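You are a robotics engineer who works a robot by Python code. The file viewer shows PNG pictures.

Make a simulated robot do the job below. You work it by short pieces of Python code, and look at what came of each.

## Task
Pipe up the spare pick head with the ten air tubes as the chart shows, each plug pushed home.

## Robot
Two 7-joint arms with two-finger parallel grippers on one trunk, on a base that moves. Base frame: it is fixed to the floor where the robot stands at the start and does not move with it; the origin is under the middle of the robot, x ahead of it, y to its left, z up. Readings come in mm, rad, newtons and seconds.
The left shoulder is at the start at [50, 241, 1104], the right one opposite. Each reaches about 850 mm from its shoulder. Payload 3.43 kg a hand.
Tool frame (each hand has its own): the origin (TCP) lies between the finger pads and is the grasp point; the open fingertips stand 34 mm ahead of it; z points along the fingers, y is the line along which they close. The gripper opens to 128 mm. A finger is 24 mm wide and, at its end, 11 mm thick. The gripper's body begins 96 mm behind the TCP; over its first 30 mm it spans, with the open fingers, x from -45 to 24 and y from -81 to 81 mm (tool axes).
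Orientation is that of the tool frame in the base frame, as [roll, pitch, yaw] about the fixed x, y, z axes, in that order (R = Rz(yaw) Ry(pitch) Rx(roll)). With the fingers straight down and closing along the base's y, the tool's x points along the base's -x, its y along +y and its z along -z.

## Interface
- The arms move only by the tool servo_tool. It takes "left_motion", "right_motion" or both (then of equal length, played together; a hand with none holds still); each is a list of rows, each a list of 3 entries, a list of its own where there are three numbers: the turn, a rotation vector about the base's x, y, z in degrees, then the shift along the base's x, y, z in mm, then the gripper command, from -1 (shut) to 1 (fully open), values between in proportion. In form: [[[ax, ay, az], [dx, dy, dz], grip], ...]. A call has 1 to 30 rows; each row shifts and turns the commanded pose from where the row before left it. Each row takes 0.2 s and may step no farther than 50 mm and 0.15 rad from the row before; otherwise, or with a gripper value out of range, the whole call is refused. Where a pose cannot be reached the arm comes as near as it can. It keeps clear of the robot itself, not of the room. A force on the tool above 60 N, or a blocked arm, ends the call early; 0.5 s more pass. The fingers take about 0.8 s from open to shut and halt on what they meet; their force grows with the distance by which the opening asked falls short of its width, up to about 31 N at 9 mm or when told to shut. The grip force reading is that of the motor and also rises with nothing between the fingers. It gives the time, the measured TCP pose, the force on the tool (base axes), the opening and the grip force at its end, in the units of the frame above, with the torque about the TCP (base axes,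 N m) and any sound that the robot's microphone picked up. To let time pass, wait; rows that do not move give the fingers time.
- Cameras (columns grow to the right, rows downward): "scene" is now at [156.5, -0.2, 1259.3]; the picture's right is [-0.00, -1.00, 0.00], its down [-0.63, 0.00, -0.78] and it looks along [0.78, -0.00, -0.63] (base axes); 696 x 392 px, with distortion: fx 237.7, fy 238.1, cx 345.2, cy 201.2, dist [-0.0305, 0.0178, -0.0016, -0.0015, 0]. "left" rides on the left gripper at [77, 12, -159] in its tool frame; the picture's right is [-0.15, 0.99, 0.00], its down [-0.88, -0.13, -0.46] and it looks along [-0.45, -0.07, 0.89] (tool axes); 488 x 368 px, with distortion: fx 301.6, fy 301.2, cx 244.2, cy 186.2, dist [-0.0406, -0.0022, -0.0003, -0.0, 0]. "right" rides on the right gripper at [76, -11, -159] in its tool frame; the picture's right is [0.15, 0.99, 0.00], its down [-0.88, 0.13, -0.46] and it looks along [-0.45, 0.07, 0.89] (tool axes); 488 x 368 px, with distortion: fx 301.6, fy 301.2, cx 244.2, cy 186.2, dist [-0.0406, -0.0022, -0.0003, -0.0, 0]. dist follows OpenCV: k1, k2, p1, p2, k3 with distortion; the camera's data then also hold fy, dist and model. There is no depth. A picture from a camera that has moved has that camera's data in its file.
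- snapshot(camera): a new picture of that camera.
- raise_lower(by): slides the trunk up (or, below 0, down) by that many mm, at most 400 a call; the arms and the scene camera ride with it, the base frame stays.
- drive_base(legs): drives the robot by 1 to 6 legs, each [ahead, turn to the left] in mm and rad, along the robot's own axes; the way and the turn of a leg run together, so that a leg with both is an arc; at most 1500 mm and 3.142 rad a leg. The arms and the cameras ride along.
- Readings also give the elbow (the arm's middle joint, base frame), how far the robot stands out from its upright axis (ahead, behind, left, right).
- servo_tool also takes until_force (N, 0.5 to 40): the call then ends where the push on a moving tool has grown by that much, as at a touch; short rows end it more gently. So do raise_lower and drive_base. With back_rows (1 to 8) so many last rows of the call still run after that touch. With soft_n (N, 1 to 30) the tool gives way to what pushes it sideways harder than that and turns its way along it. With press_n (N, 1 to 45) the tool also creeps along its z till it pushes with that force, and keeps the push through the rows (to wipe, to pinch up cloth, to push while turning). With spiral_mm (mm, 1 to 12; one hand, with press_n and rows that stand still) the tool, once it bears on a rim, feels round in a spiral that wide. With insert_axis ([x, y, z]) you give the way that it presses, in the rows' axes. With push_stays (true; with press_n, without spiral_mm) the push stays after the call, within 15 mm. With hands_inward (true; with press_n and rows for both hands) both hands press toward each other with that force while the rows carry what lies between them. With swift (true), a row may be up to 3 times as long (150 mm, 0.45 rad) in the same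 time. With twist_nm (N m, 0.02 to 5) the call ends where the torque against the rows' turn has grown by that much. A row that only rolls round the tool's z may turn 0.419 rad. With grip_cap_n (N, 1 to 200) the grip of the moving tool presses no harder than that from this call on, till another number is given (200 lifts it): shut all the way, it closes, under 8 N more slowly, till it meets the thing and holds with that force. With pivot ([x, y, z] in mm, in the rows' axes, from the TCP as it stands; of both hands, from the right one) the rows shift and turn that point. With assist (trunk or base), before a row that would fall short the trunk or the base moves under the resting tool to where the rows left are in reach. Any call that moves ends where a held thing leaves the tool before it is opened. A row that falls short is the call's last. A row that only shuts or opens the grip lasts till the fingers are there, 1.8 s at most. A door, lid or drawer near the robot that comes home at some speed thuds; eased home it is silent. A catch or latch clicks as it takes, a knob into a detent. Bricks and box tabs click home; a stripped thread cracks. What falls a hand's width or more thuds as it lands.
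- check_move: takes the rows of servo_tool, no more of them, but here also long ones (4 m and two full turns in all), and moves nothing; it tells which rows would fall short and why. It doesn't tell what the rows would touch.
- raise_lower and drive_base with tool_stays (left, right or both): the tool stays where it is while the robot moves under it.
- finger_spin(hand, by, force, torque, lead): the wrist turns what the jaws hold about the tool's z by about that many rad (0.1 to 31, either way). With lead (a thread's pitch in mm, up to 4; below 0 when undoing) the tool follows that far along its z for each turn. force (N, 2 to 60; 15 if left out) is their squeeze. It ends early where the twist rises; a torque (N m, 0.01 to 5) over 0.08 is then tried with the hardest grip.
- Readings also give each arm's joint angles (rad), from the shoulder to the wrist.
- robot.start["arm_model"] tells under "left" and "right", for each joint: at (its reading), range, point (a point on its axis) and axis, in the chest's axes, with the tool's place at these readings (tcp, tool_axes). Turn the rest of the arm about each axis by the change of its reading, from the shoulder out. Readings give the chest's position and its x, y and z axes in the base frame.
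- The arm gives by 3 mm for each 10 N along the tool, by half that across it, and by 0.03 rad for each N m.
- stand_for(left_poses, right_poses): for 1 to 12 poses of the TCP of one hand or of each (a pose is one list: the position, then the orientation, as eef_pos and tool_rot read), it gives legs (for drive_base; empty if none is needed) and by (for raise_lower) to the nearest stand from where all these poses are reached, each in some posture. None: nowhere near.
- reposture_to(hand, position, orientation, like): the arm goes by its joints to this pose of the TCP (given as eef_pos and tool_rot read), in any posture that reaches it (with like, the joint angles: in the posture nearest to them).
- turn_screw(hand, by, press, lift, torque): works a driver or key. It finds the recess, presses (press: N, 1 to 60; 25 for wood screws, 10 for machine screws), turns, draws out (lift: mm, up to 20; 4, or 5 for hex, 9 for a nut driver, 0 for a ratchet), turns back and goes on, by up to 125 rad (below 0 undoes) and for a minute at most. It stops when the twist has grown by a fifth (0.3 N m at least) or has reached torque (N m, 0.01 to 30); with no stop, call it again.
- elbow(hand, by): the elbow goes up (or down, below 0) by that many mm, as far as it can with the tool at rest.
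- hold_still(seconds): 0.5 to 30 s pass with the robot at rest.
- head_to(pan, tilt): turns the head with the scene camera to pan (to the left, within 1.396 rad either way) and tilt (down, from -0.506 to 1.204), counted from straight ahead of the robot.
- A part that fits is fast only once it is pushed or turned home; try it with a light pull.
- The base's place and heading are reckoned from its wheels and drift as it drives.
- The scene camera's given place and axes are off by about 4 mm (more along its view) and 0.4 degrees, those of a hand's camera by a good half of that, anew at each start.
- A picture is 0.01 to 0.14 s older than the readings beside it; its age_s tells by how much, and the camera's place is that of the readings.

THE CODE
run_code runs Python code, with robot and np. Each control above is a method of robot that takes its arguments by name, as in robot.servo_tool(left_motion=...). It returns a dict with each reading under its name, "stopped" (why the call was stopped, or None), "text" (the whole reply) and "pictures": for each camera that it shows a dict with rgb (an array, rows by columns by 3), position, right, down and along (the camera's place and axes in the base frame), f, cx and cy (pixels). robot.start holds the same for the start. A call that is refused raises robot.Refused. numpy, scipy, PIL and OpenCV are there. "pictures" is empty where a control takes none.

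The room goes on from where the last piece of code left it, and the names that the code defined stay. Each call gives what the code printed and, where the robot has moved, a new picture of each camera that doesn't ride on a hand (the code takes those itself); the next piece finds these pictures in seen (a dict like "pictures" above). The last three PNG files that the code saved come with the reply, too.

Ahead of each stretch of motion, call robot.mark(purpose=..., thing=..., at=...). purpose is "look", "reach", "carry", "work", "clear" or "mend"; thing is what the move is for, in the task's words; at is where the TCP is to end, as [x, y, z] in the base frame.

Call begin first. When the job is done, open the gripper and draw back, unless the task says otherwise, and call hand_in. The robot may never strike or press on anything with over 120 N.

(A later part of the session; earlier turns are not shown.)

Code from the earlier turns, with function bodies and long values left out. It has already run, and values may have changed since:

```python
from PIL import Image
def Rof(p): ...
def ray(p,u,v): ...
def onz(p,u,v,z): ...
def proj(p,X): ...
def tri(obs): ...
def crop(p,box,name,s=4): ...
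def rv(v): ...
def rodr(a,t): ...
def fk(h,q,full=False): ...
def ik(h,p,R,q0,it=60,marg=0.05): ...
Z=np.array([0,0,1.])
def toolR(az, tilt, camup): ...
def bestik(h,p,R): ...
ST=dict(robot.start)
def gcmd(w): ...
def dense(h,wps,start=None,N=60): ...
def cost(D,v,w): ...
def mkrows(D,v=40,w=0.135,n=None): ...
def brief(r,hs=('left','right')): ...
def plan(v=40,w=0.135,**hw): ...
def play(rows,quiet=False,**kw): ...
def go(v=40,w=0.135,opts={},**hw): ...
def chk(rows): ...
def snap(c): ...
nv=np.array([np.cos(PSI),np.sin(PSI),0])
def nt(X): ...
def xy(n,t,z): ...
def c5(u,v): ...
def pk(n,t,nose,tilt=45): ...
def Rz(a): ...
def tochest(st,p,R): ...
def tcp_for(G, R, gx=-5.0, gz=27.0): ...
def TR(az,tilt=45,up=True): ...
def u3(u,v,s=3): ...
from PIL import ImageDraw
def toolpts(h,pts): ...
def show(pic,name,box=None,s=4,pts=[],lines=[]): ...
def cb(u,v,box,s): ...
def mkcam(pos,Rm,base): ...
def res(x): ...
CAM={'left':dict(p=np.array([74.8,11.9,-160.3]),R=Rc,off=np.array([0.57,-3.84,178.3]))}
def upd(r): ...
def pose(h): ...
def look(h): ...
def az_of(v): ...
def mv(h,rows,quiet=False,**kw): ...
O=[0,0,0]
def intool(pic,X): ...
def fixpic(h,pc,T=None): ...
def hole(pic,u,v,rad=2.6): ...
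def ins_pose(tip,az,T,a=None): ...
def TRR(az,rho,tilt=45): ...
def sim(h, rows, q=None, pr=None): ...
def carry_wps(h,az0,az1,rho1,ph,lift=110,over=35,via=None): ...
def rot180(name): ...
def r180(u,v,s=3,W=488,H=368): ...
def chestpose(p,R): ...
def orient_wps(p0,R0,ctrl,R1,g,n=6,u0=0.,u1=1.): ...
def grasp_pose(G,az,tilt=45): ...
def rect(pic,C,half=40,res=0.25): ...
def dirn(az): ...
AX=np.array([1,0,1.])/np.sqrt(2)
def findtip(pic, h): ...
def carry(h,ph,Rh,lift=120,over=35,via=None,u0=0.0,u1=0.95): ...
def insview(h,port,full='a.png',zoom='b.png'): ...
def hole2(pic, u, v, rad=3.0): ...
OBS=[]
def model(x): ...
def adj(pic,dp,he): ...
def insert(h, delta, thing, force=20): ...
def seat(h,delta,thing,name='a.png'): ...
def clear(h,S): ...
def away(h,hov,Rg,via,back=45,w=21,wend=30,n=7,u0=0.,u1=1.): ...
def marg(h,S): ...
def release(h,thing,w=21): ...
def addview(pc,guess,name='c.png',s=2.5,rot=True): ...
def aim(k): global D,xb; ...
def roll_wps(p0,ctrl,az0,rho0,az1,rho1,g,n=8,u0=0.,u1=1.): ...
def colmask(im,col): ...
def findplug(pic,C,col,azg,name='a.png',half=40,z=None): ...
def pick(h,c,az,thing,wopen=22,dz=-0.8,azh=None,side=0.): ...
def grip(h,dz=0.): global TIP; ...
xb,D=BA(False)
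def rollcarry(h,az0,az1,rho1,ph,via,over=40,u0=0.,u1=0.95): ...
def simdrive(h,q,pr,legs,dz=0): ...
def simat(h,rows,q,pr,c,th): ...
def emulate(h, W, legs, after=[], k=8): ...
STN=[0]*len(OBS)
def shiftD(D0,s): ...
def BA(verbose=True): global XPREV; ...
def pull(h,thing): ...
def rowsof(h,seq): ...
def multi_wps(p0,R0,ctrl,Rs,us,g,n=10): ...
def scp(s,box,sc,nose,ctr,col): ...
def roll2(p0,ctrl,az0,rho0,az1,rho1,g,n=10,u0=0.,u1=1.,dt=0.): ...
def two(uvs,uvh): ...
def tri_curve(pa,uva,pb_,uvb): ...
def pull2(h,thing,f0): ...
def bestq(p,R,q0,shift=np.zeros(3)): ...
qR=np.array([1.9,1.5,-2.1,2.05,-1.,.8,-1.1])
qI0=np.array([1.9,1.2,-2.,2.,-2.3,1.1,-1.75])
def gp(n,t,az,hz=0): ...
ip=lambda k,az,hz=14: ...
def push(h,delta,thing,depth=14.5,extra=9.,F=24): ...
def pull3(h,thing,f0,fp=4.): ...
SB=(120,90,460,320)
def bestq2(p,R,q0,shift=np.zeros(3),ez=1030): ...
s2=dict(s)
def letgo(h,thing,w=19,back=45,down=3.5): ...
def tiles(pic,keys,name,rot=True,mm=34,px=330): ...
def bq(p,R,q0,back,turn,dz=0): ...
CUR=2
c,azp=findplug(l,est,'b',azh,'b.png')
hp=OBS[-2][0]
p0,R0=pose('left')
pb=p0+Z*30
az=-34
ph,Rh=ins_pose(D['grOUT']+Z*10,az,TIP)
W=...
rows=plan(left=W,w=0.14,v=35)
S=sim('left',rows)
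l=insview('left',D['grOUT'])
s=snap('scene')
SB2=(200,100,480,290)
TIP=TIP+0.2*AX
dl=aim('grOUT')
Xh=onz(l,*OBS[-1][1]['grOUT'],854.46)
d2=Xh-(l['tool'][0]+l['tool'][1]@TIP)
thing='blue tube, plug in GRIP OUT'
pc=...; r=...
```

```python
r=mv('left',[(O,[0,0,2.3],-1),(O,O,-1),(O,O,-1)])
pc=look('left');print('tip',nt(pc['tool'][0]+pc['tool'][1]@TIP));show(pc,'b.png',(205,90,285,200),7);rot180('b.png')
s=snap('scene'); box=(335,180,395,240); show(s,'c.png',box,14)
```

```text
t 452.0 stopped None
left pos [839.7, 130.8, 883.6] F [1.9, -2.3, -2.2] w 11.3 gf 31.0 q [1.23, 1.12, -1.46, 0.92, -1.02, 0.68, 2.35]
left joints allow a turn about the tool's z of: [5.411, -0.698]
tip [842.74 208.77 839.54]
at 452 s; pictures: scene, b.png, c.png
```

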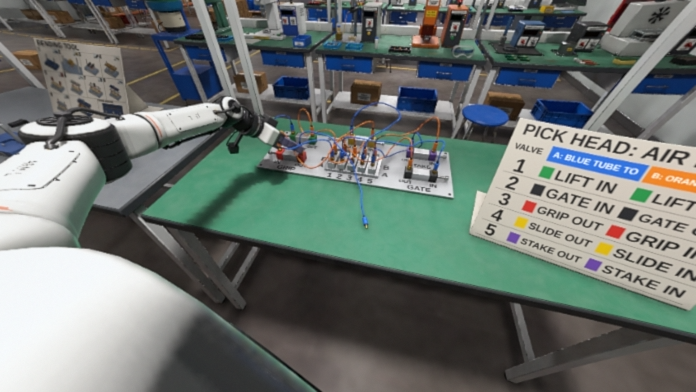

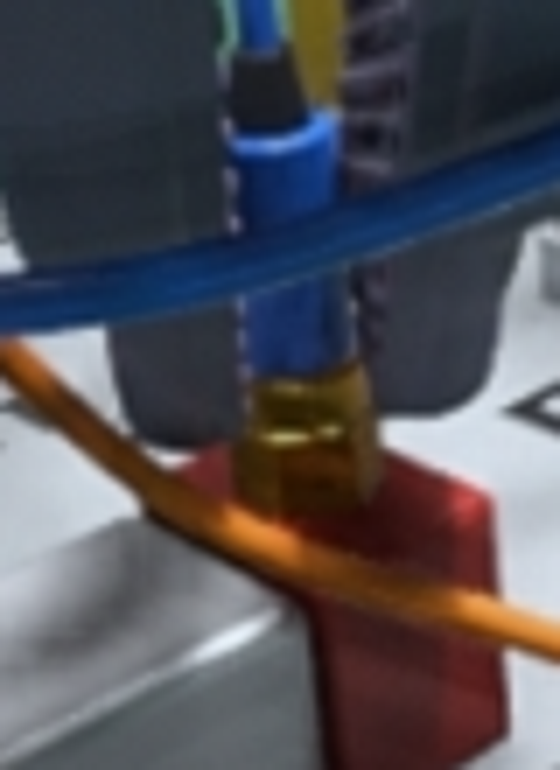

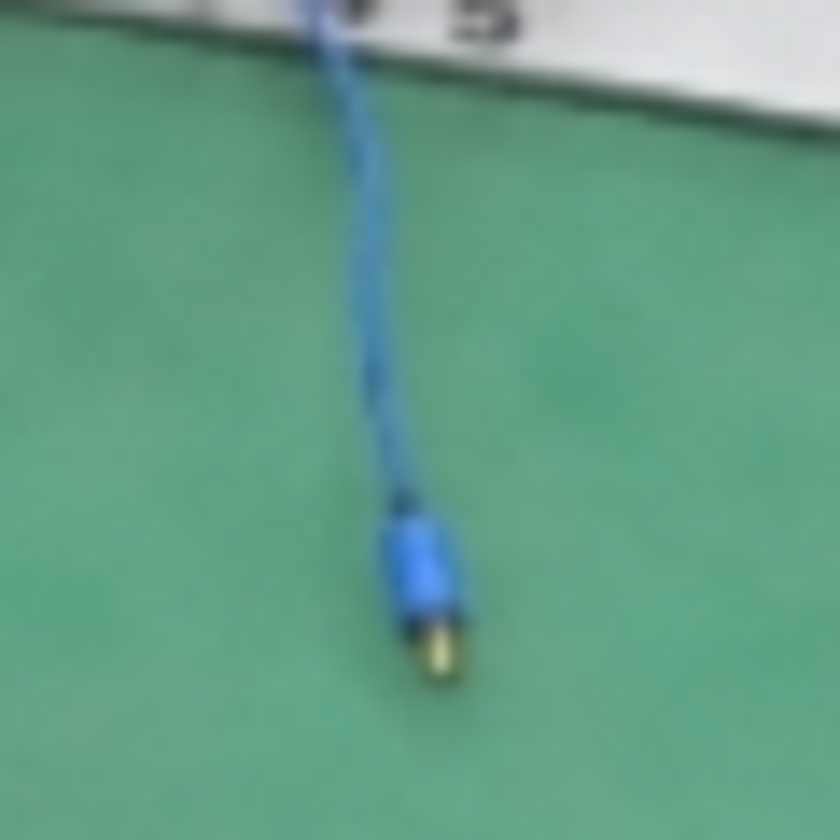

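```python
est,aze=scp(s,box,14,(443,685),(420,570),(400,490))
for back in (0,-40,-70,-100,-130):
    print(back,[(az,bq(*gp(*nt(est)[:2],az),qR,back,0),bq(*gp(*nt(est)[:2],az,70),qR,back,0)) for az in (-135,-145,-155,-165)],'A3',bq(*ip('A3',0,-15),qI0,back,0))
for back,dz in ((0,-70),(-60,-70)):
    print(back,dz,[(az,bq(*gp(*nt(est)[:2],az),qR,back,0,dz)) for az in (-135,-145,-155,-165)])
```

```text
plug [616.8 -55.6 806. ] az -160.7 len 50.2
0 [(-135, 0.33, 0.41), (-145, -9.0, -9.0), (-155, -9.0, -9.0), (-165, -9.0, -9.0)] A3 0.52
-40 [(-135, 0.58, 0.54), (-145, 0.42, 0.4), (-155, 0.19, 0.25), (-165, -9.0, 0.04)] A3 0.44
-70 [(-135, 0.65, 0.6), (-145, 0.53, 0.48), (-155, 0.4, 0.37), (-165, 0.28, 0.26)] A3 0.39
-100 [(-135, 0.71, 0.65), (-145, 0.59, 0.54), (-155, 0.49, 0.44), (-165, 0.4, 0.35)] A3 0.34
-130 [(-135, 0.75, 0.69), (-145, 0.65, 0.59), (-155, 0.55, 0.5), (-165, 0.47, 0.41)] A3 0.28
0 -70 [(-135, 0.41), (-145, -9.0), (-155, -9.0), (-165, -9.0)]
-60 -70 [(-135, 0.59), (-145, 0.46), (-155, 0.34), (-165, 0.21)]
at 452 s; pictures: none, as the robot has not moved
```

```python
hd=np.array([np.cos(ST['robot x, y, heading'][2]),np.sin(ST['robot x, y, heading'][2]),0])
azh=-157;pg,Rg=grasp_pose(est,azh);hov=pg+Z*75;pre=hov-85*hd
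p0,R0=pose('left');pb=p0-R0[:,2]*70
W=[(pb,R0,gcmd(19))]+roll2(pb,[xy(720,250,985),xy(620,130,975),pre],-34,-180,azh,0,gcmd(48),12,0.05,0.98,0)
W=[(w[0],w[1],gcmd(19) if i<2 else gcmd(48)) for i,w in enumerate(W)]
rows=plan(left=W,w=0.14); S=sim('left',rows); print(len(rows['left']),marg('left',S),S[:,7].max().round(1),S[-1].round(2))
assert 'every row' in chk(rowsof('left',W+[(pg-85*hd,Rg,0)]))['text']
letgo('left','blue tube at GRIP OUT',down=4)
rows=plan(left=W,w=0.14); assert 'every row' in chk(rows)['text']
robot.mark(purpose='reach',thing='blue tube (valve 3 A), second plug',at=[float(x) for x in hov])
r=play(rows)
s=snap('scene'); show(s,'c.png',SB2,5)
```

```text
38 0.12 0.0 [   1.25    0.66   -1.27    1.01   -1.13    1.89   -1.99    0.    454.55  209.17 1096.02]
14 rows: every row is in reach
38 rows: every row is in reach
t 461.6 stopped None
left pos [541.6, -85.0, 908.4] F [0.0, -0.5, -0.2] w 48.2 gf 0.1 q [1.25, 0.66, -1.28, 1.03, -1.13, 1.88, -1.99]
left joints allow a turn about the tool's z of: [1.047, -5.411]
at 462 s; pictures: scene, a.png, c.png
```

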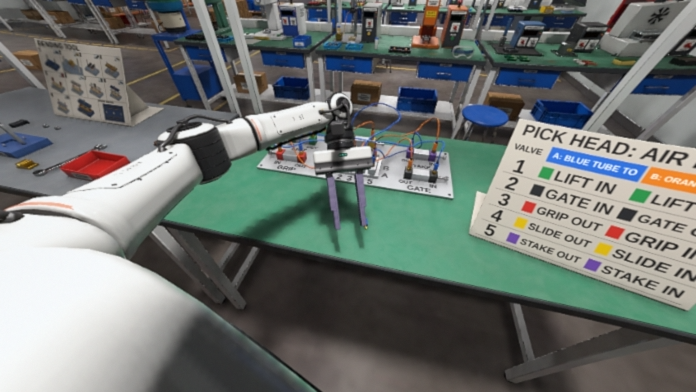

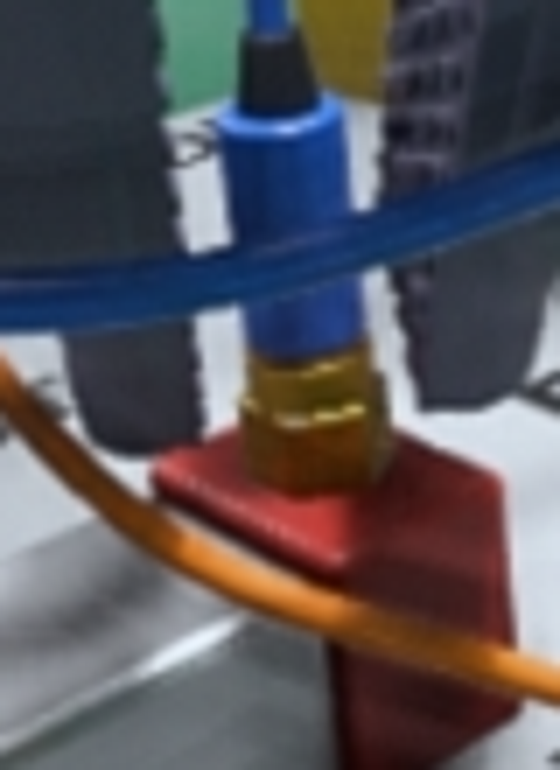

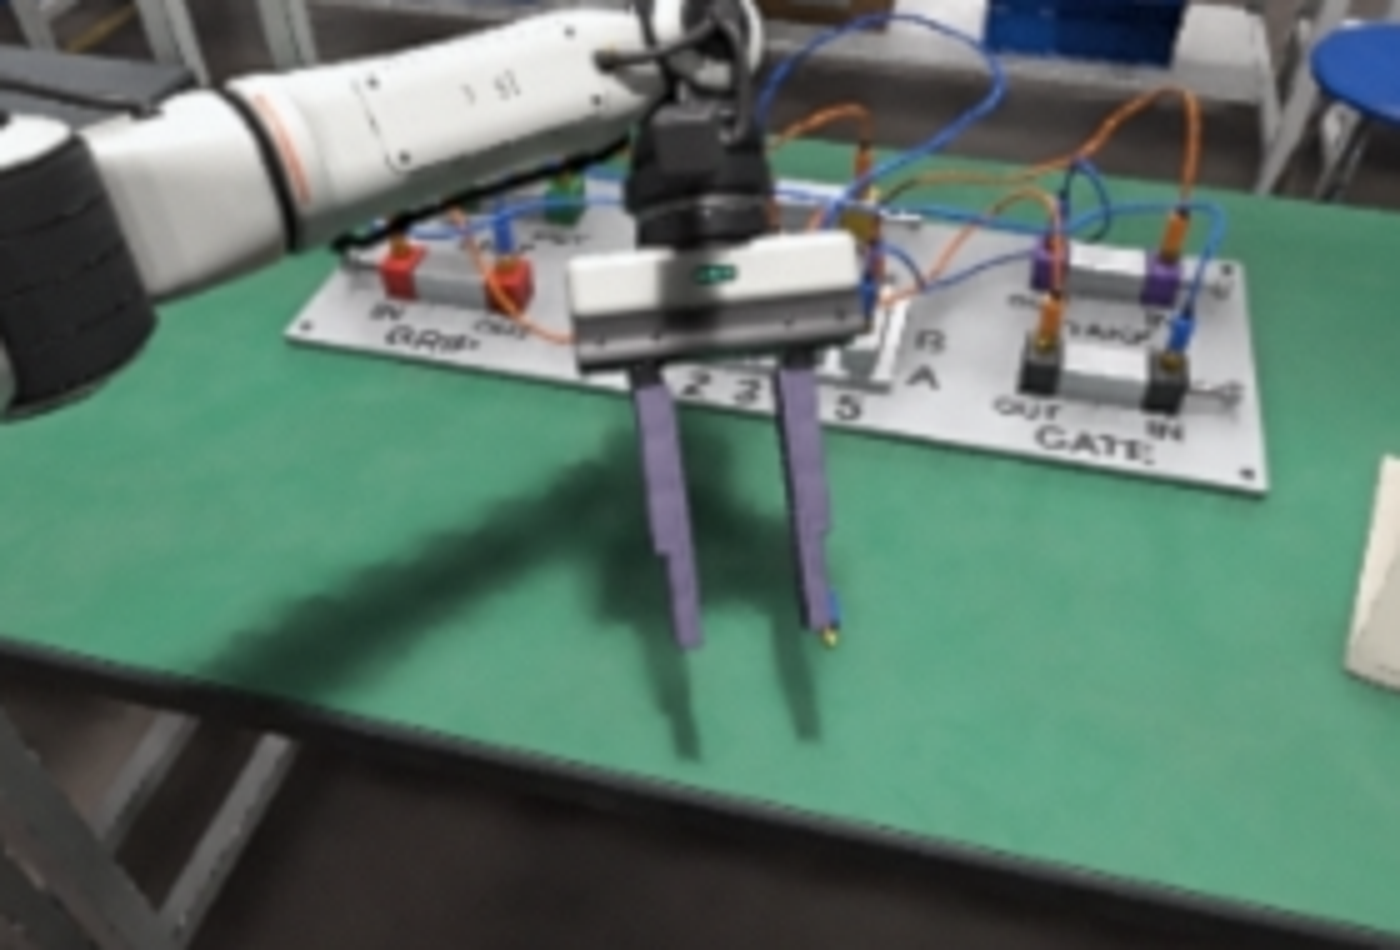

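```python
while len(STN)<len(OBS): STN.append(CUR)
r=upd(robot.drive_base(legs=[[85,0]])); brief(r,('left',)); print(ST['robot x, y, heading']); CUR=3
l=look('left'); show(l,'a.png',None,2); c,azp=findplug(l,est,'b',-160,'b.png')
s=snap('scene'); show(s,'c.png',SB2,5)
```

```text
t 462.9 stopped None
left pos [619.1, -119.8, 908.3] F [-0.2, 0.9, 0.1] w 48.2 gf 0.1 q [1.25, 0.66, -1.28, 1.03, -1.13, 1.88, -1.98]

[109.8, -128.7, -0.441]
plug [612.01 -56.09 806.  ] az -162.0 (collar -161.7) size 26.4 x 13.8
at 463 s; pictures: scene, a.png, b.png, c.png
```

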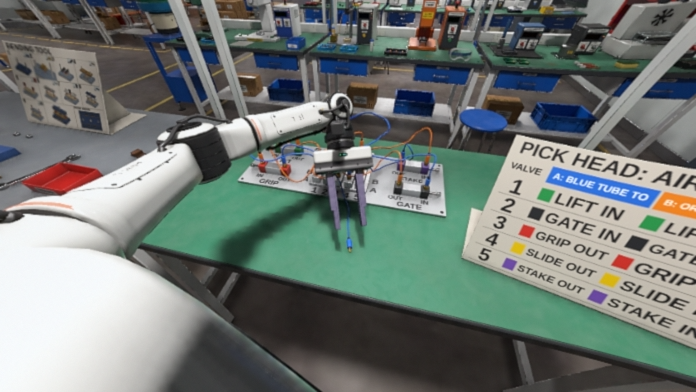

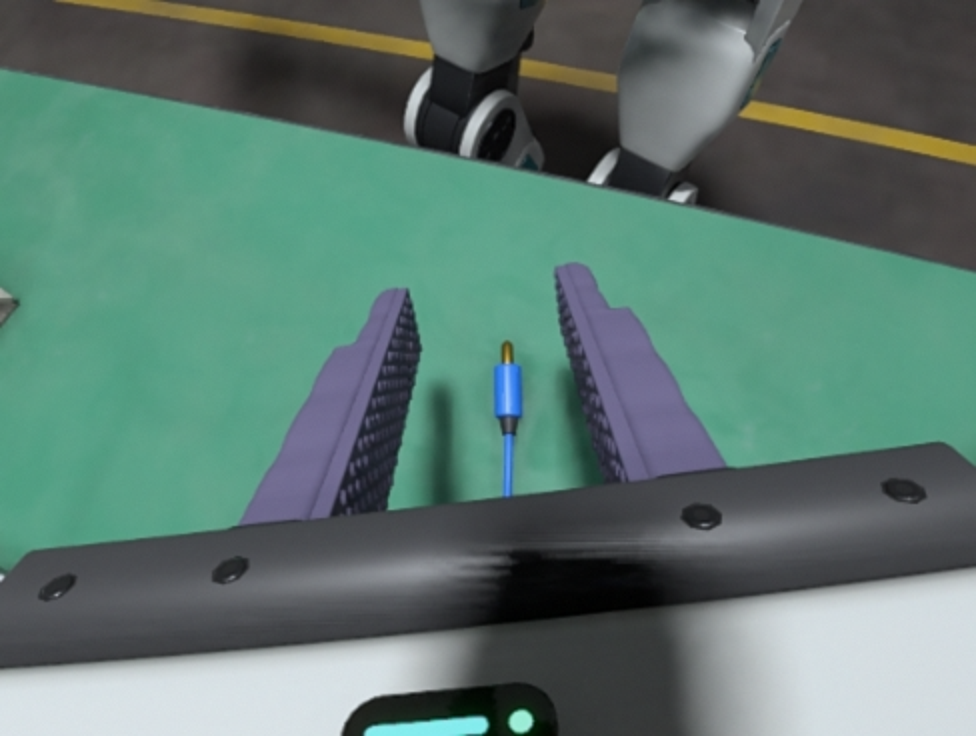

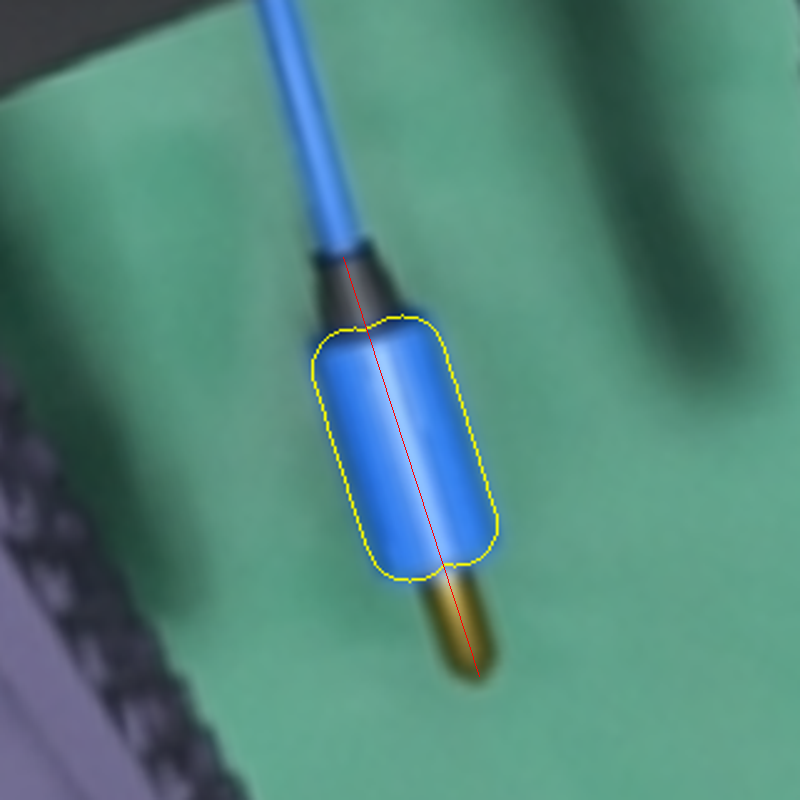

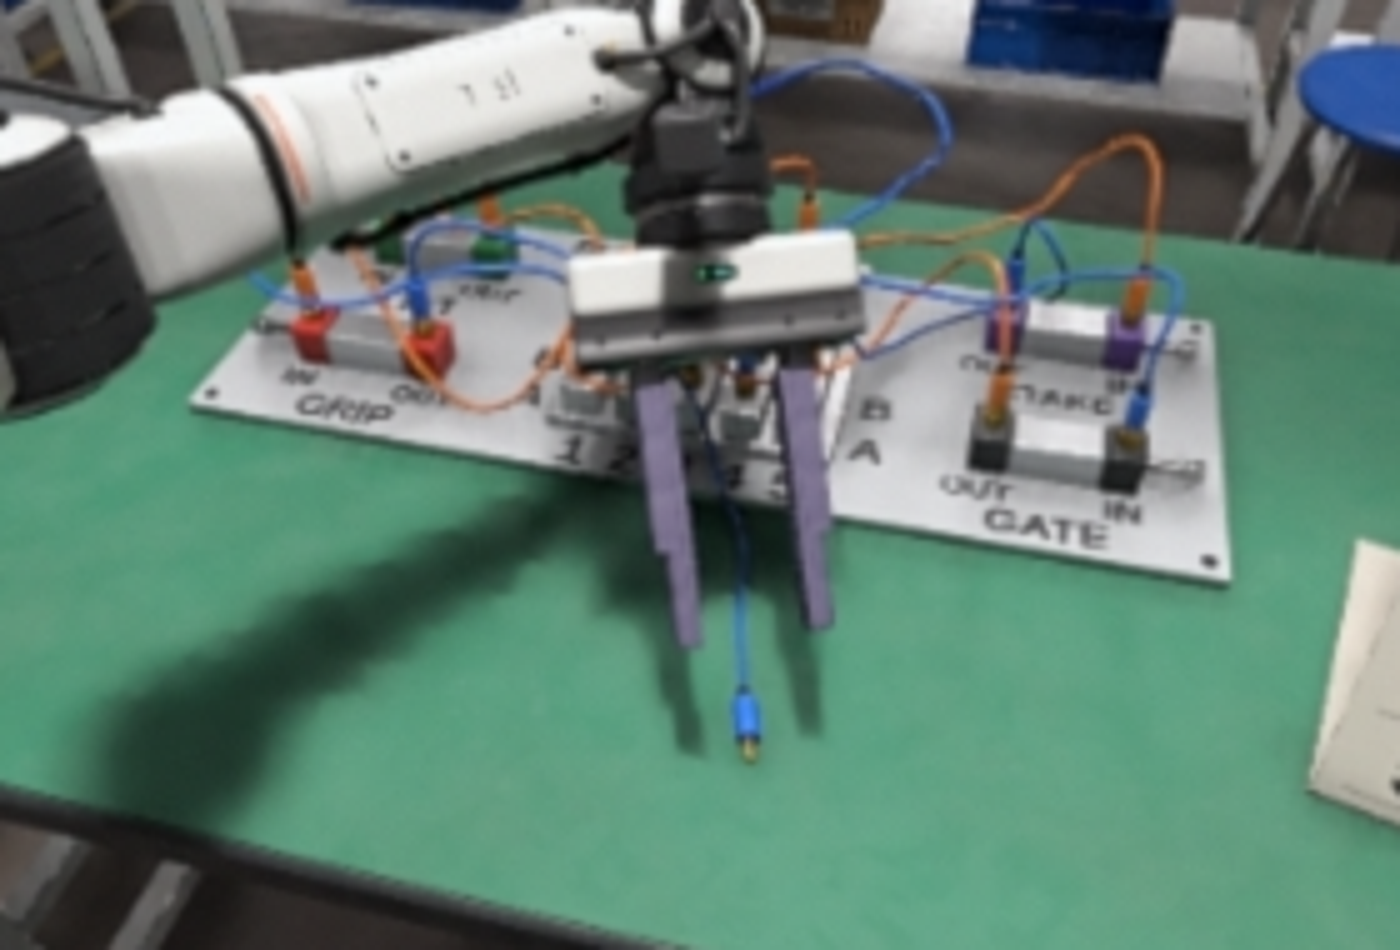

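```python
pc=pick('left',c,-161,'blue tube (valve 3 A), second plug',dz=-0.6)
pc=grip('left'); print(TIP); show(pc,'d.png',None,2)
assert 10.3<ST['left_grip_width']<12.5
ph,Rh=ins_pose(D['A3']+Z*10,0,TIP)
pm=ph-nv*55+Z*38
p0,R0=pose('left');pb=p0+Z*30
W=[(pb,R0,-1)]+orient_wps(pb,R0,[xy(645,-35,915),xy(690,5,950),pm],Rh,-1,9,0,0.97)
for w in W: print(nt(w[0]).round(),nt(w[0]+w[1]@TIP).round(),nt(w[0]+w[1]@CAM['left']['p']).round())
rows=plan(left=W,w=0.14); S=sim('left',rows); print(len(rows['left']),marg('left',S),clear('left',S),S[:,7].max().round(1)); print(S[::4].round(2),S[-1].round(2))
assert 'every row' in chk(rows)['text'] and 'every row' in chk(rowsof('left',W+[(ph,Rh,0),(ph-Z*34,Rh,0)]))['text'] and S[:,7].max()<3
robot.mark(purpose='carry',thing='blue tube, plug to valve 3 port A',at=[float(x) for x in ph])
play(rows)
l=insview('left',D['A3'])
s=snap('scene'); B=(270,120,400,210); show(s,'c.png',B,10)
```

```text
t 464.8 stopped None
left pos [621.4, -120.4, 831.8] F [2.5, 0.5, 3.8] w 21.6 gf 0.0 q [1.17, 0.54, -1.33, 0.8, -1.22, 1.84, -2.21]
left joints allow a turn about the tool's z of: [0.698, -5.411]
tcp [630.51 -49.86 832.15] aim [630.5  -49.72 832.2 ]
t 465.6 stopped None
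left pos [619.6, -120.5, 832.5] F [1.7, 0.9, 2.8] w 11.7 gf 30.4 q [1.17, 0.54, -1.33, 0.81, -1.22, 1.84, -2.21]
left joints allow a turn about the tool's z of: [0.698, -5.411]
tcp [629.27 -49.93 832.31]
tip in tool [11.42  0.03 49.32] along 27.4
[11.99  0.15 49.89]
[629. -50. 862.] [588. -64. 836.] [ 683.  -19. 1028.]
[633. -46. 884.] [597. -58. 850.] [ 657.  -21. 1058.]
[639. -41. 903.] [609. -50. 862.] [ 632.  -21. 1079.]
[646. -34. 917.] [624. -41. 872.] [ 609.  -19. 1090.]
[657. -23. 931.] [643. -29. 882.] [ 590.  -11. 1095.]
[671.  -9. 943.] [665. -13. 892.] [ 576.   -0. 1093.]
[686.   3. 950.] [689.   0. 899.] [ 566.   11. 1080.]
[702.  11. 950.] [715.  10. 900.] [ 562.   19. 1058.]
[721.  18. 950.] [742.  18. 903.] [ 564.   28. 1031.]
[742.  24. 950.] [769.  24. 906.] [ 576.   36. 1011.]
14 0.29 321 0.0
[[   1.19    0.57   -1.32    0.87   -1.2     1.86   -2.16    0.    535.07  157.29 1077.34]
 [   1.33    0.82   -1.32    1.49   -1.43    1.68   -1.92    0.    523.14  228.51 1124.74]
 [   1.41    1.     -1.35    1.88   -1.82    1.56   -1.84    0.    498.41  276.31 1148.47]
 [   1.33    1.12   -1.46    2.09   -2.42    1.36   -1.74    0.    474.51  304.72 1140.24]] [   1.32    1.13   -1.47    2.09   -2.5     1.33   -1.73    0.    472.82  306.21 1138.06]
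14 rows: every row is in reach
12 rows: every row is in reach
t 469.0 stopped None
left pos [740.0, -58.7, 949.9] F [0.2, -0.1, -0.7] w 11.6 gf 31.1 q [1.29, 1.13, -1.44, 2.09, -2.51, 1.34, -1.74]
left joints allow a turn about the tool's z of: [1.396, -5.411]
dis [3.36 0.32 0.06] tip [770.44  24.7  906.21] port [823.75  24.42 858.39]
at 469 s; pictures: scene, a.png, b.png, c.png
```

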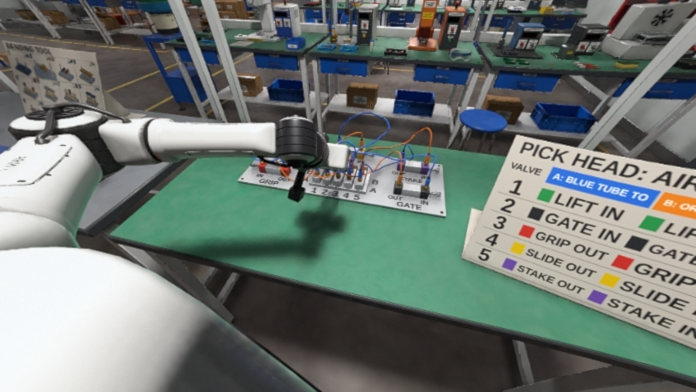

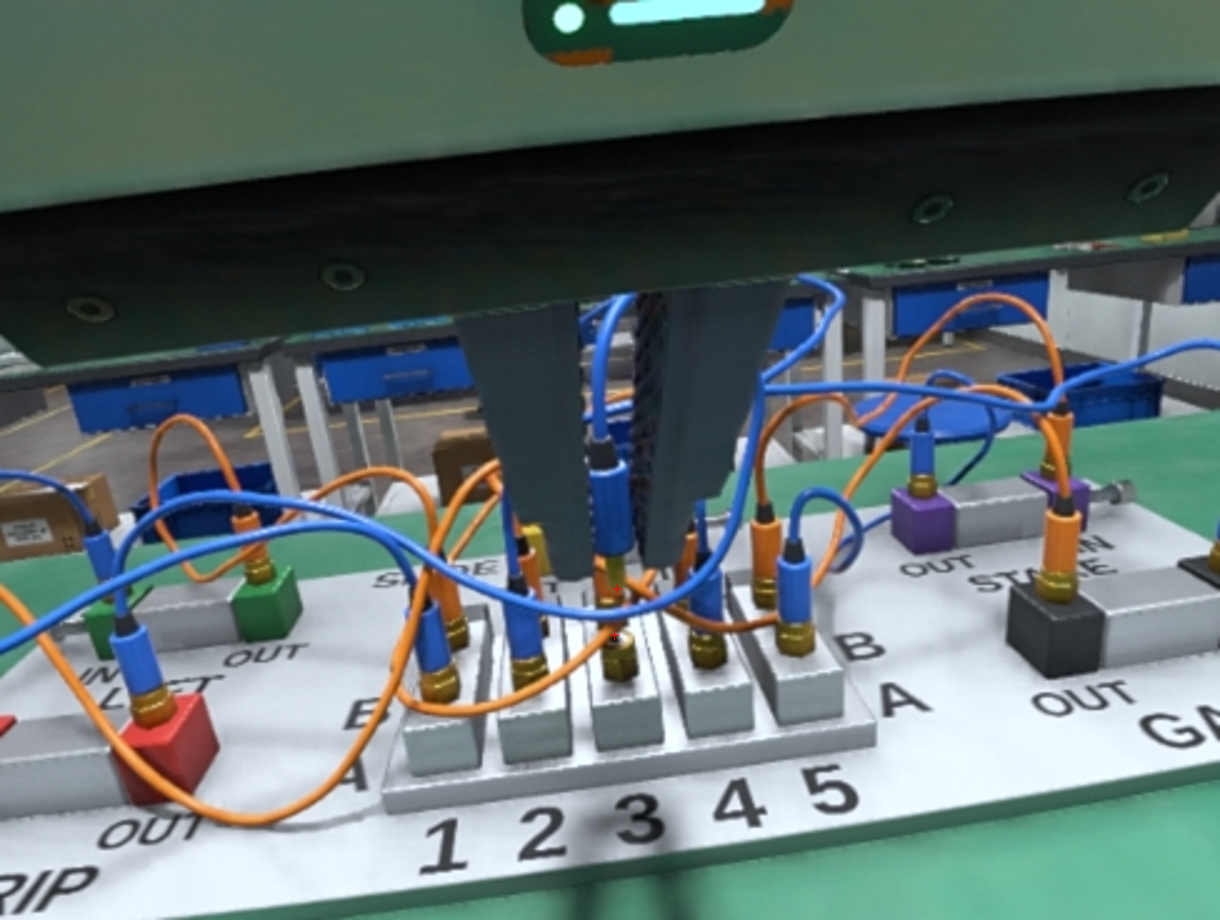

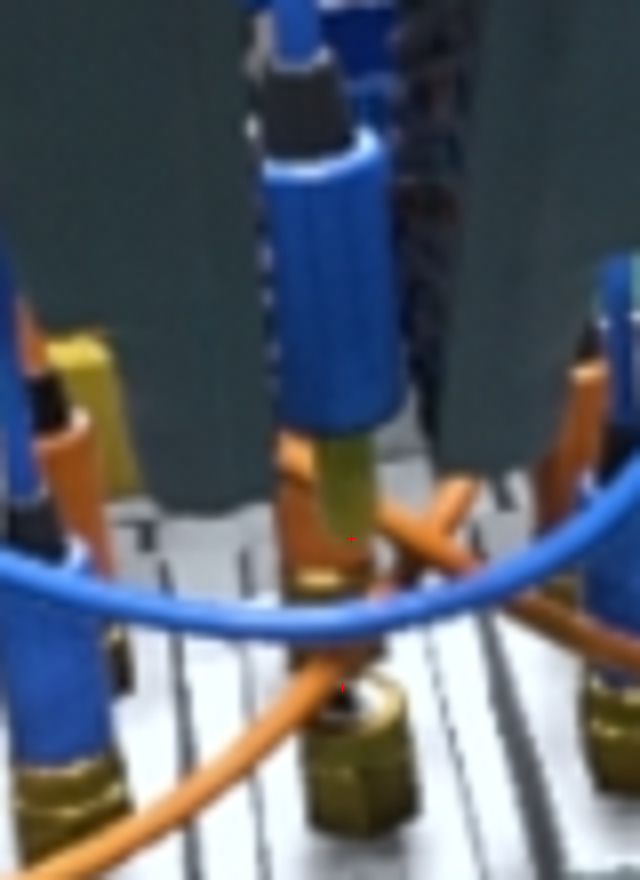

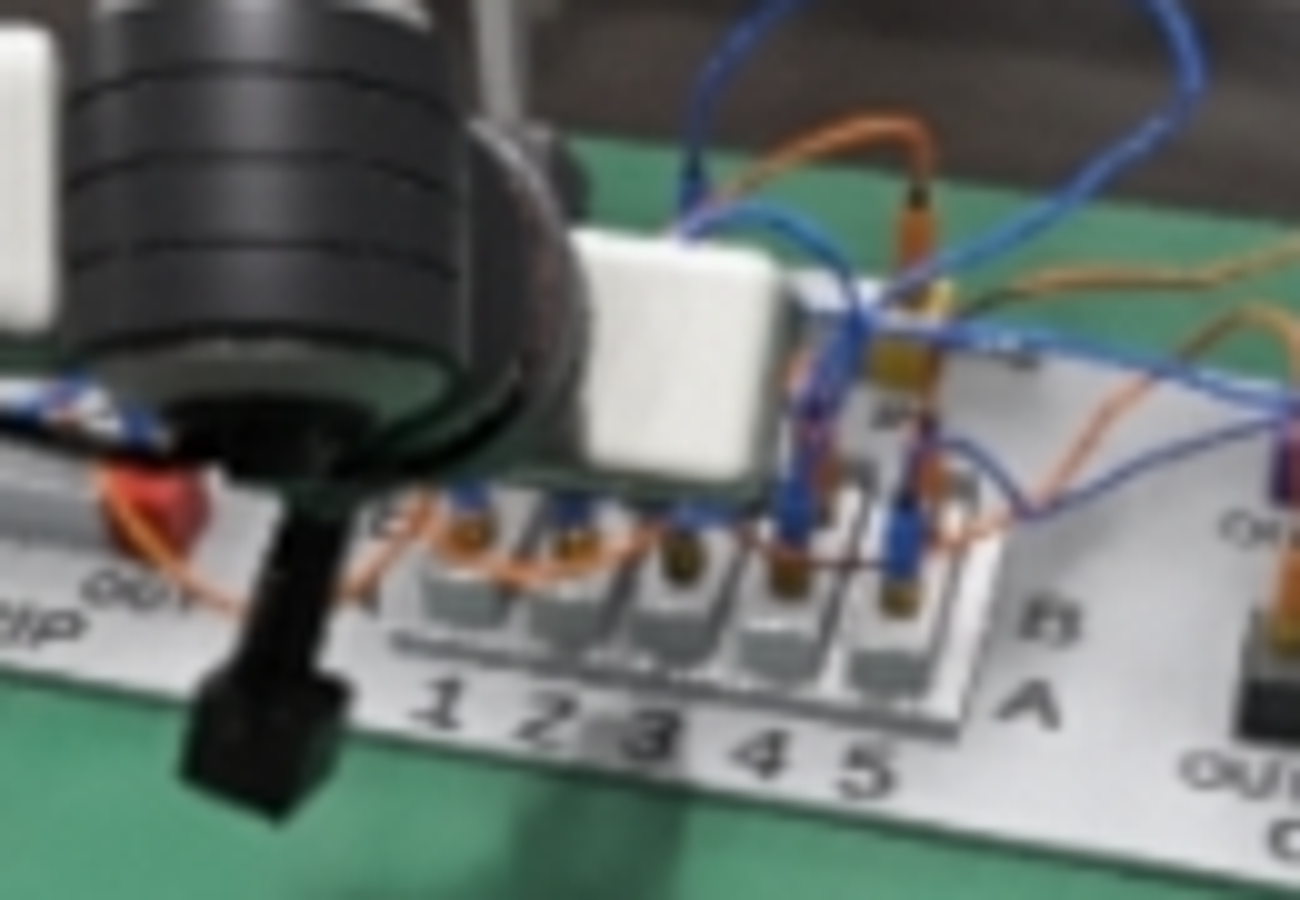

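```python
hp=OBS[-1][0]
show(hp,'c.png',(40,140,150,270),8); rot180('c.png')
z8=lambda x,y: cb(639-x,879-y,(205,90),8)
g8=lambda x,y: cb(879-x,1039-y,(40,140),8)
print([ (np.round(np.array([879,1039])-((np.array(r180(*a,2.5))-[40,140]+.5)*8-.5))).tolist() for a in [(935,315),(1000,360),(1035,410),(1008,450)]])
```

```text
[[289.0, 225.0], [497.0, 369.0], [609.0, 529.0], [523.0, 657.0]]
at 469 s; pictures: c.png
```

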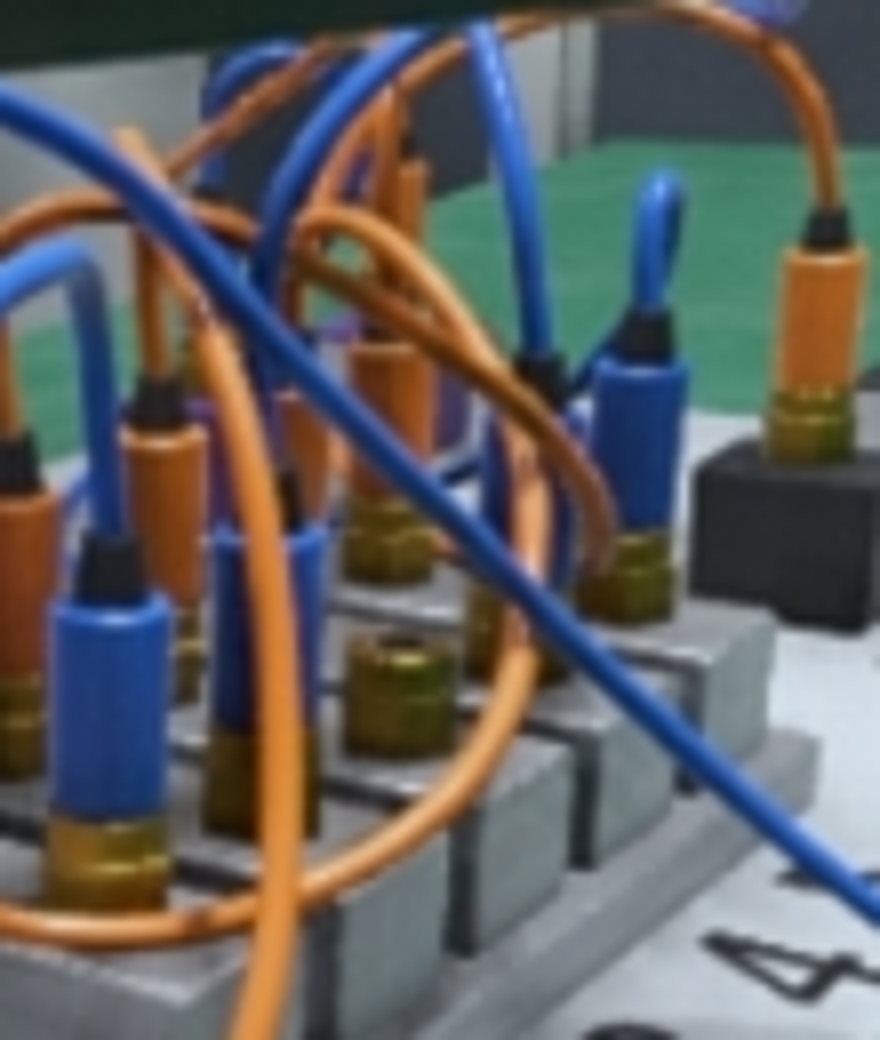

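```python
print('B2 tube');tri_curve(l,[z8(*a) for a in [(290,455),(345,495),(400,525),(460,565),(530,608),(620,655)]],hp,[g8(*a) for a in [(190,210),(250,230),(310,265),(380,305),(450,355),(520,405),(575,465),(600,520),(595,570)]])
print('B4 leg');tri_curve(l,[z8(*a) for a in [(460,490),(420,550),(370,625),(310,685),(240,750),(150,815)]],hp,[g8(*a) for a in [(305,225),(350,222),(400,260),(450,315),(500,385),(528,460),(530,550),(515,660),(470,780),(390,855),(310,895)]])
print('own loop',[nt(ray(l,*z8(330,622))[0]+ray(l,*z8(330,622))[1]*d).round() for d in (200,215,230,245)])
```

```text
B2 tube
[([813.0, 28.0, 894.0], np.float64(0.1))]
[([811.0, 22.0, 890.0], np.float64(0.1))]
[([810.0, 17.0, 886.0], np.float64(0.0))]
[([809.0, 11.0, 880.0], np.float64(0.1))]
[([809.0, 4.0, 874.0], np.float64(0.2))]
[([812.0, -7.0, 865.0], np.float64(0.1))]
B4 leg
[([817.0, 9.0, 885.0], np.float64(0.2))]
[([813.0, 15.0, 881.0], np.float64(0.2))]
[([810.0, 21.0, 874.0], np.float64(0.1))]
[([807.0, 29.0, 870.0], np.float64(0.2))]
[([804.0, 37.0, 865.0], np.float64(0.2))]
[([801.0, 48.0, 860.0], np.float64(0.2))]
own loop [array([750.,  28., 910.]), array([763.,  28., 902.]), array([776.,  27., 895.]), array([789.,  27., 887.])]
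at 469 s; pictures: none, as the robot has not moved
```

```python
TIP=TIP+0.3*AX
ph,Rh=ins_pose(D['A3']+Z*9,0,TIP)
W=[(ph-nv*15+Z*40,Rh,-1),(ph+nv*6+Z*36,Rh,-1),(ph+nv*8+Z*20,Rh,-1),(ph+nv*6+Z*4,Rh,-1),(ph,Rh,-1)]
rows=plan(left=W,v=20); assert 'every row' in chk(rows)['text']
play(rows)
l=insview('left',D['A3'])
```

```text
6 rows: every row is in reach
t 470.6 stopped None
left pos [793.7, -63.9, 912.3] F [0.2, -0.5, 0.6] w 11.6 gf 31.3 q [1.28, 1.04, -1.5, 1.84, -2.52, 1.17, -1.8]
left joints allow a turn about the tool's z of: [1.571, -5.411]
dis [2.26 0.04 0.23] tip [823.62  25.48 868.25] port [823.75  24.42 858.39]
at 471 s; pictures: scene, a.png, b.png
```

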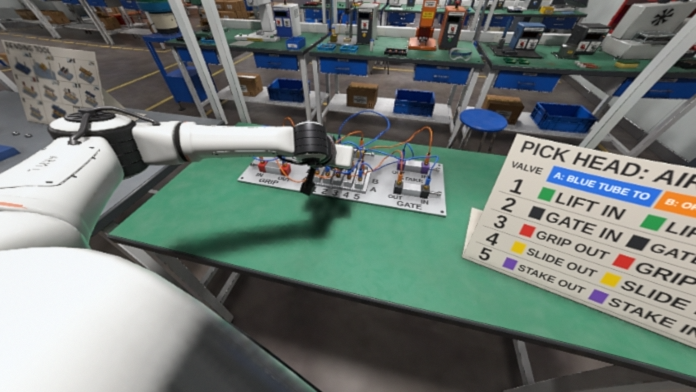

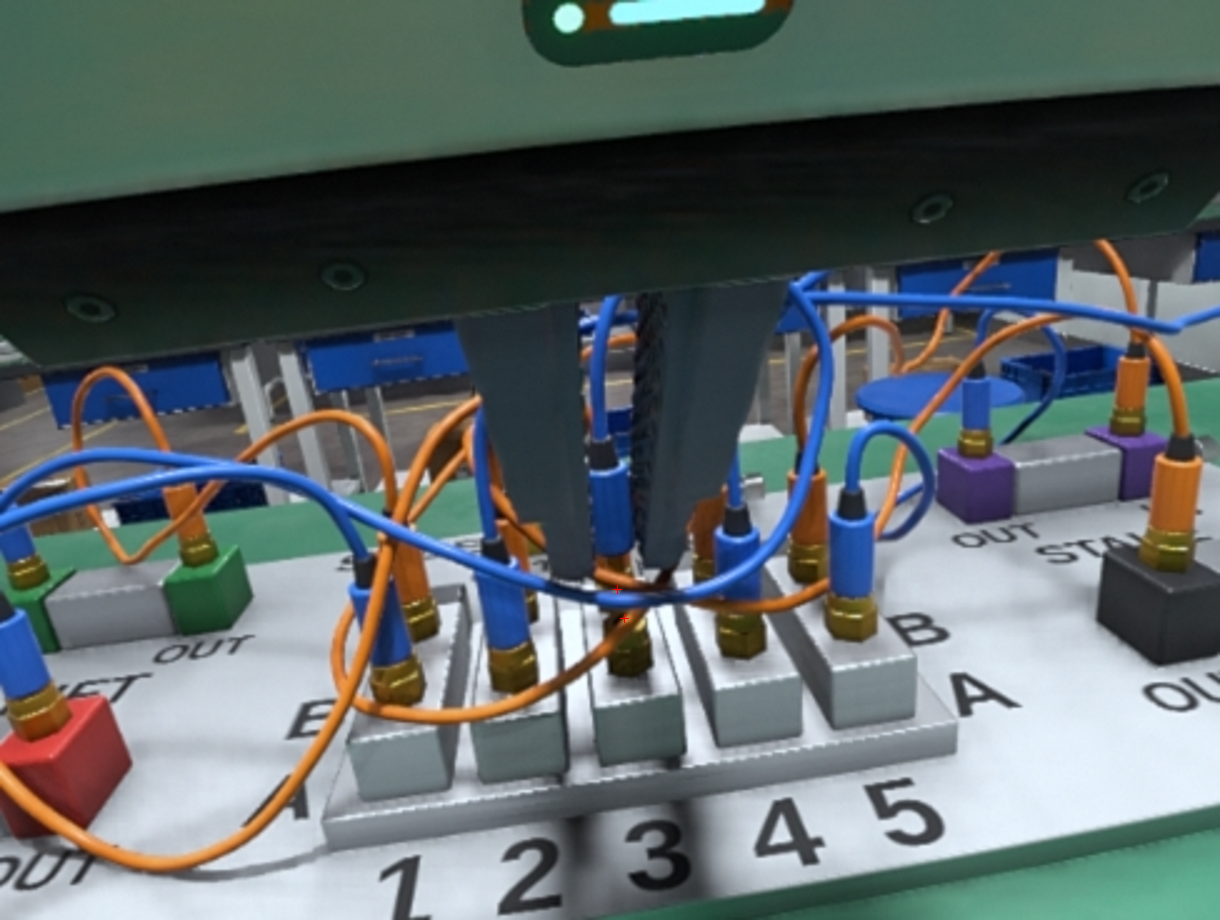

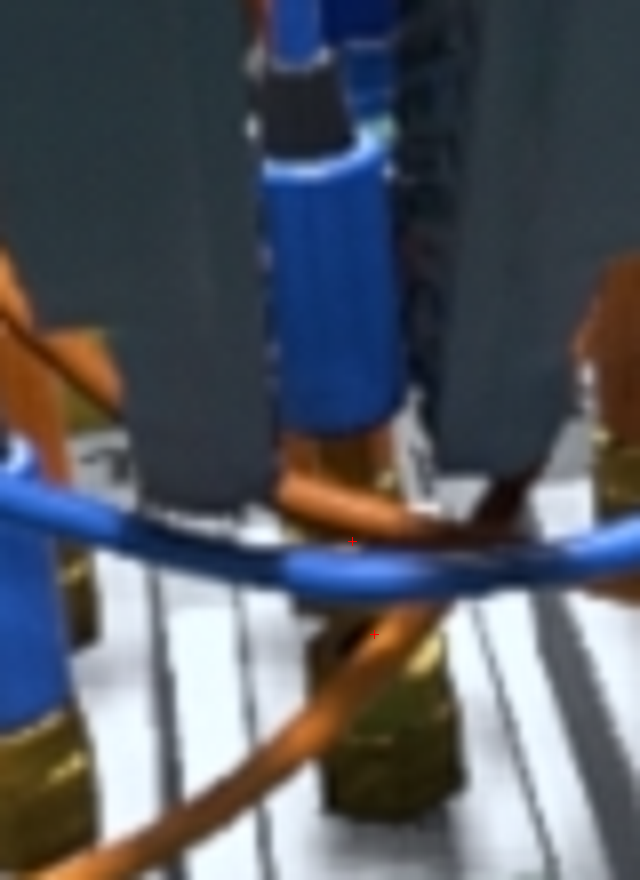

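```python
ph,Rh=ins_pose(D['A3']+Z*9,-10,TIP); ph0,Rh0=ins_pose(D['A3']+Z*9,0,TIP)
W=[(ph0+Z*25+nv*1,Rh0,-1),(ph+Z*44+nv*6,Rh,-1),(ph+Z*44+nv*14,Rh,-1),(ph+Z*25+nv*14.5,Rh,-1),(ph+Z*3+nv*14,Rh,-1),(ph-Z*1+nv*6,Rh,-1),(ph-Z*1-nv*1,Rh,-1)]
rows=plan(left=W,v=11); assert 'every row' in chk(rows)['text']
robot.mark(purpose='mend',thing='blue tube, plug to valve 3 port A: sweep the orange tube off the hole',at=[float(x) for x in ph])
play(rows)
l=insview('left',D['A3'])
```

```text
12 rows: every row is in reach
t 473.4 stopped None
left pos [792.9, -61.8, 910.0] F [0.0, -0.8, 0.6] w 11.6 gf 31.0 q [1.25, 1.12, -1.49, 1.86, -2.49, 1.0, -1.96]
left joints allow a turn about the tool's z of: [1.571, -5.76]
dis [2.83 0.25 0.09] tip [822.91  23.1  866.13] port [823.75  24.42 858.39]
at 473 s; pictures: scene, a.png, b.png
```

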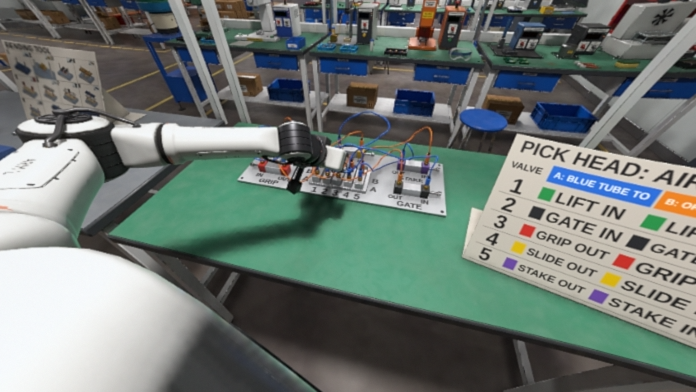

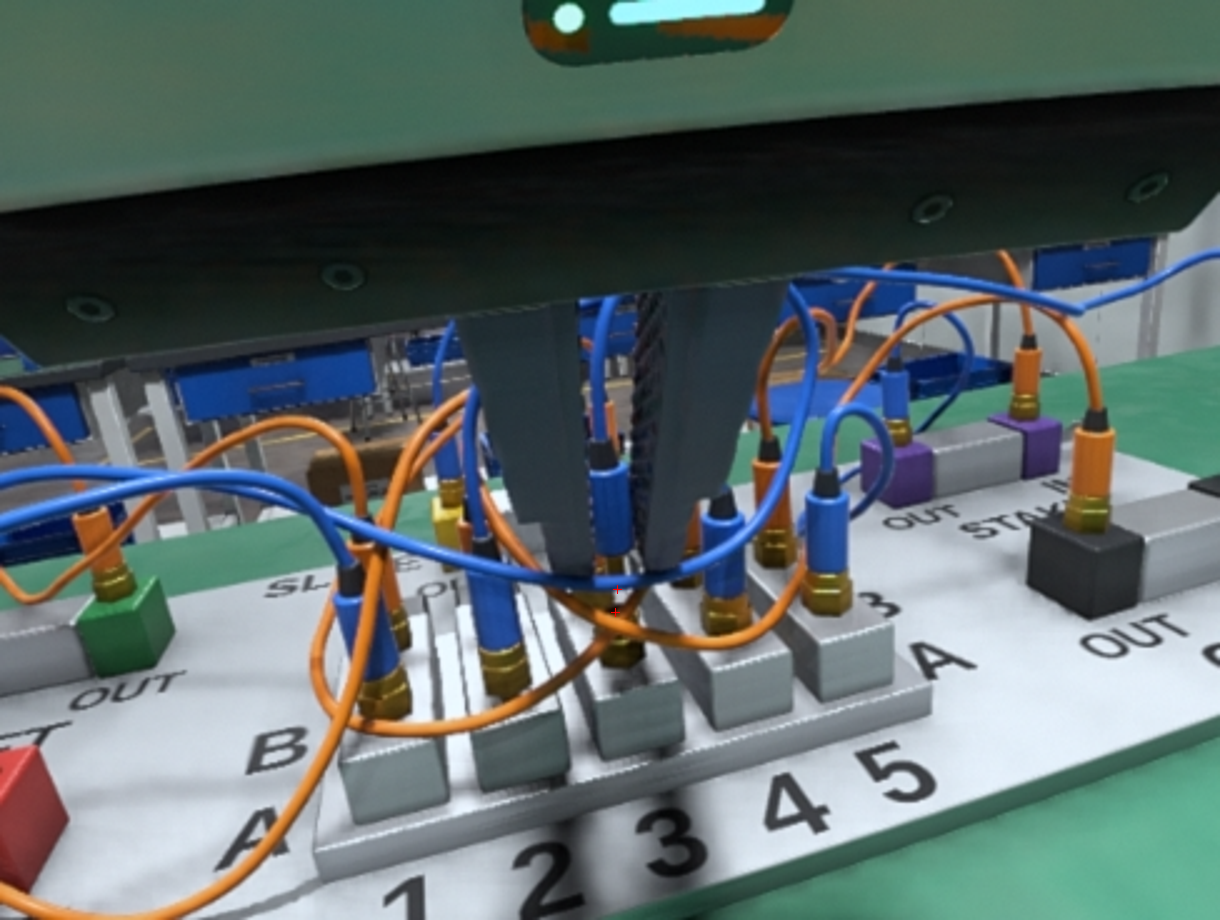

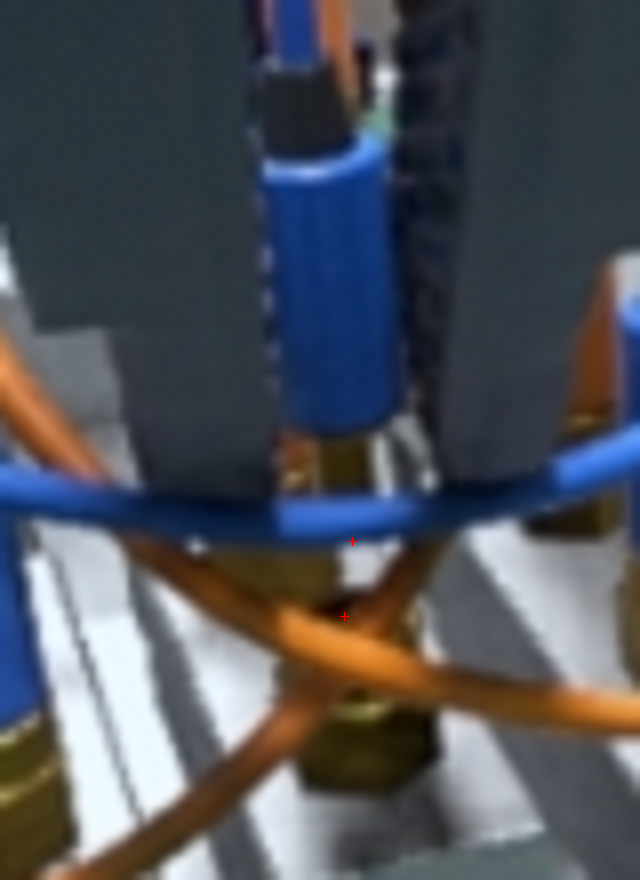

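```python
def ringtiles(pic,keys,name,DD,h=22,sc=9):
    T=[]
    for k in keys:
        uv=proj(pic,[DD[k]-Z*3])[0];x0,y0=int(round(uv[0]))-16,int(round(uv[1]))-h
        I=Image.fromarray(pic['rgb']).crop((x0,y0,x0+32,y0+2*h)).resize((32*sc,2*h*sc),Image.BICUBIC);d=ImageDraw.Draw(I)
        a=np.linspace(0,2*np.pi,25)
        for rr,dz,col in ((6.4,0,(255,0,0)),(7.2,-14.3,(0,255,255))):
            P=proj(pic,DD[k]+np.c_[rr*np.cos(a),rr*np.sin(a),dz+0*a]);P=(P-[x0,y0]+.5)*sc
            for p in P: d.ellipse([p[0]-1.2,p[1]-1.2,p[0]+1.2,p[1]+1.2],fill=col)
        I=I.rotate(180);ImageDraw.Draw(I).text((3,3),k,fill=(255,0,0));T.append(np.array(I))
    return np.hstack(T)
pa=OBS[-3][0]; 
D1=shiftD(model(xb),xb[24:27])
i=len(OBS)-3; pa_=adj(pa,xb[36+6*i:42+6*i],xb[18:24]); pa_['rgb']=pa['rgb']
la=adj(l,np.zeros(6),xb[18:24]); la['rgb']=l['rgb']
A=ringtiles(pa_,['A1','A2','A3','A4','A5'],'',D1);Bm=ringtiles(la,['A1','A2','A3','A4','A5'],'',D)
Image.fromarray(np.vstack([A,Bm])).save('a.png')
```

```text
at 473 s; pictures: a.png
```

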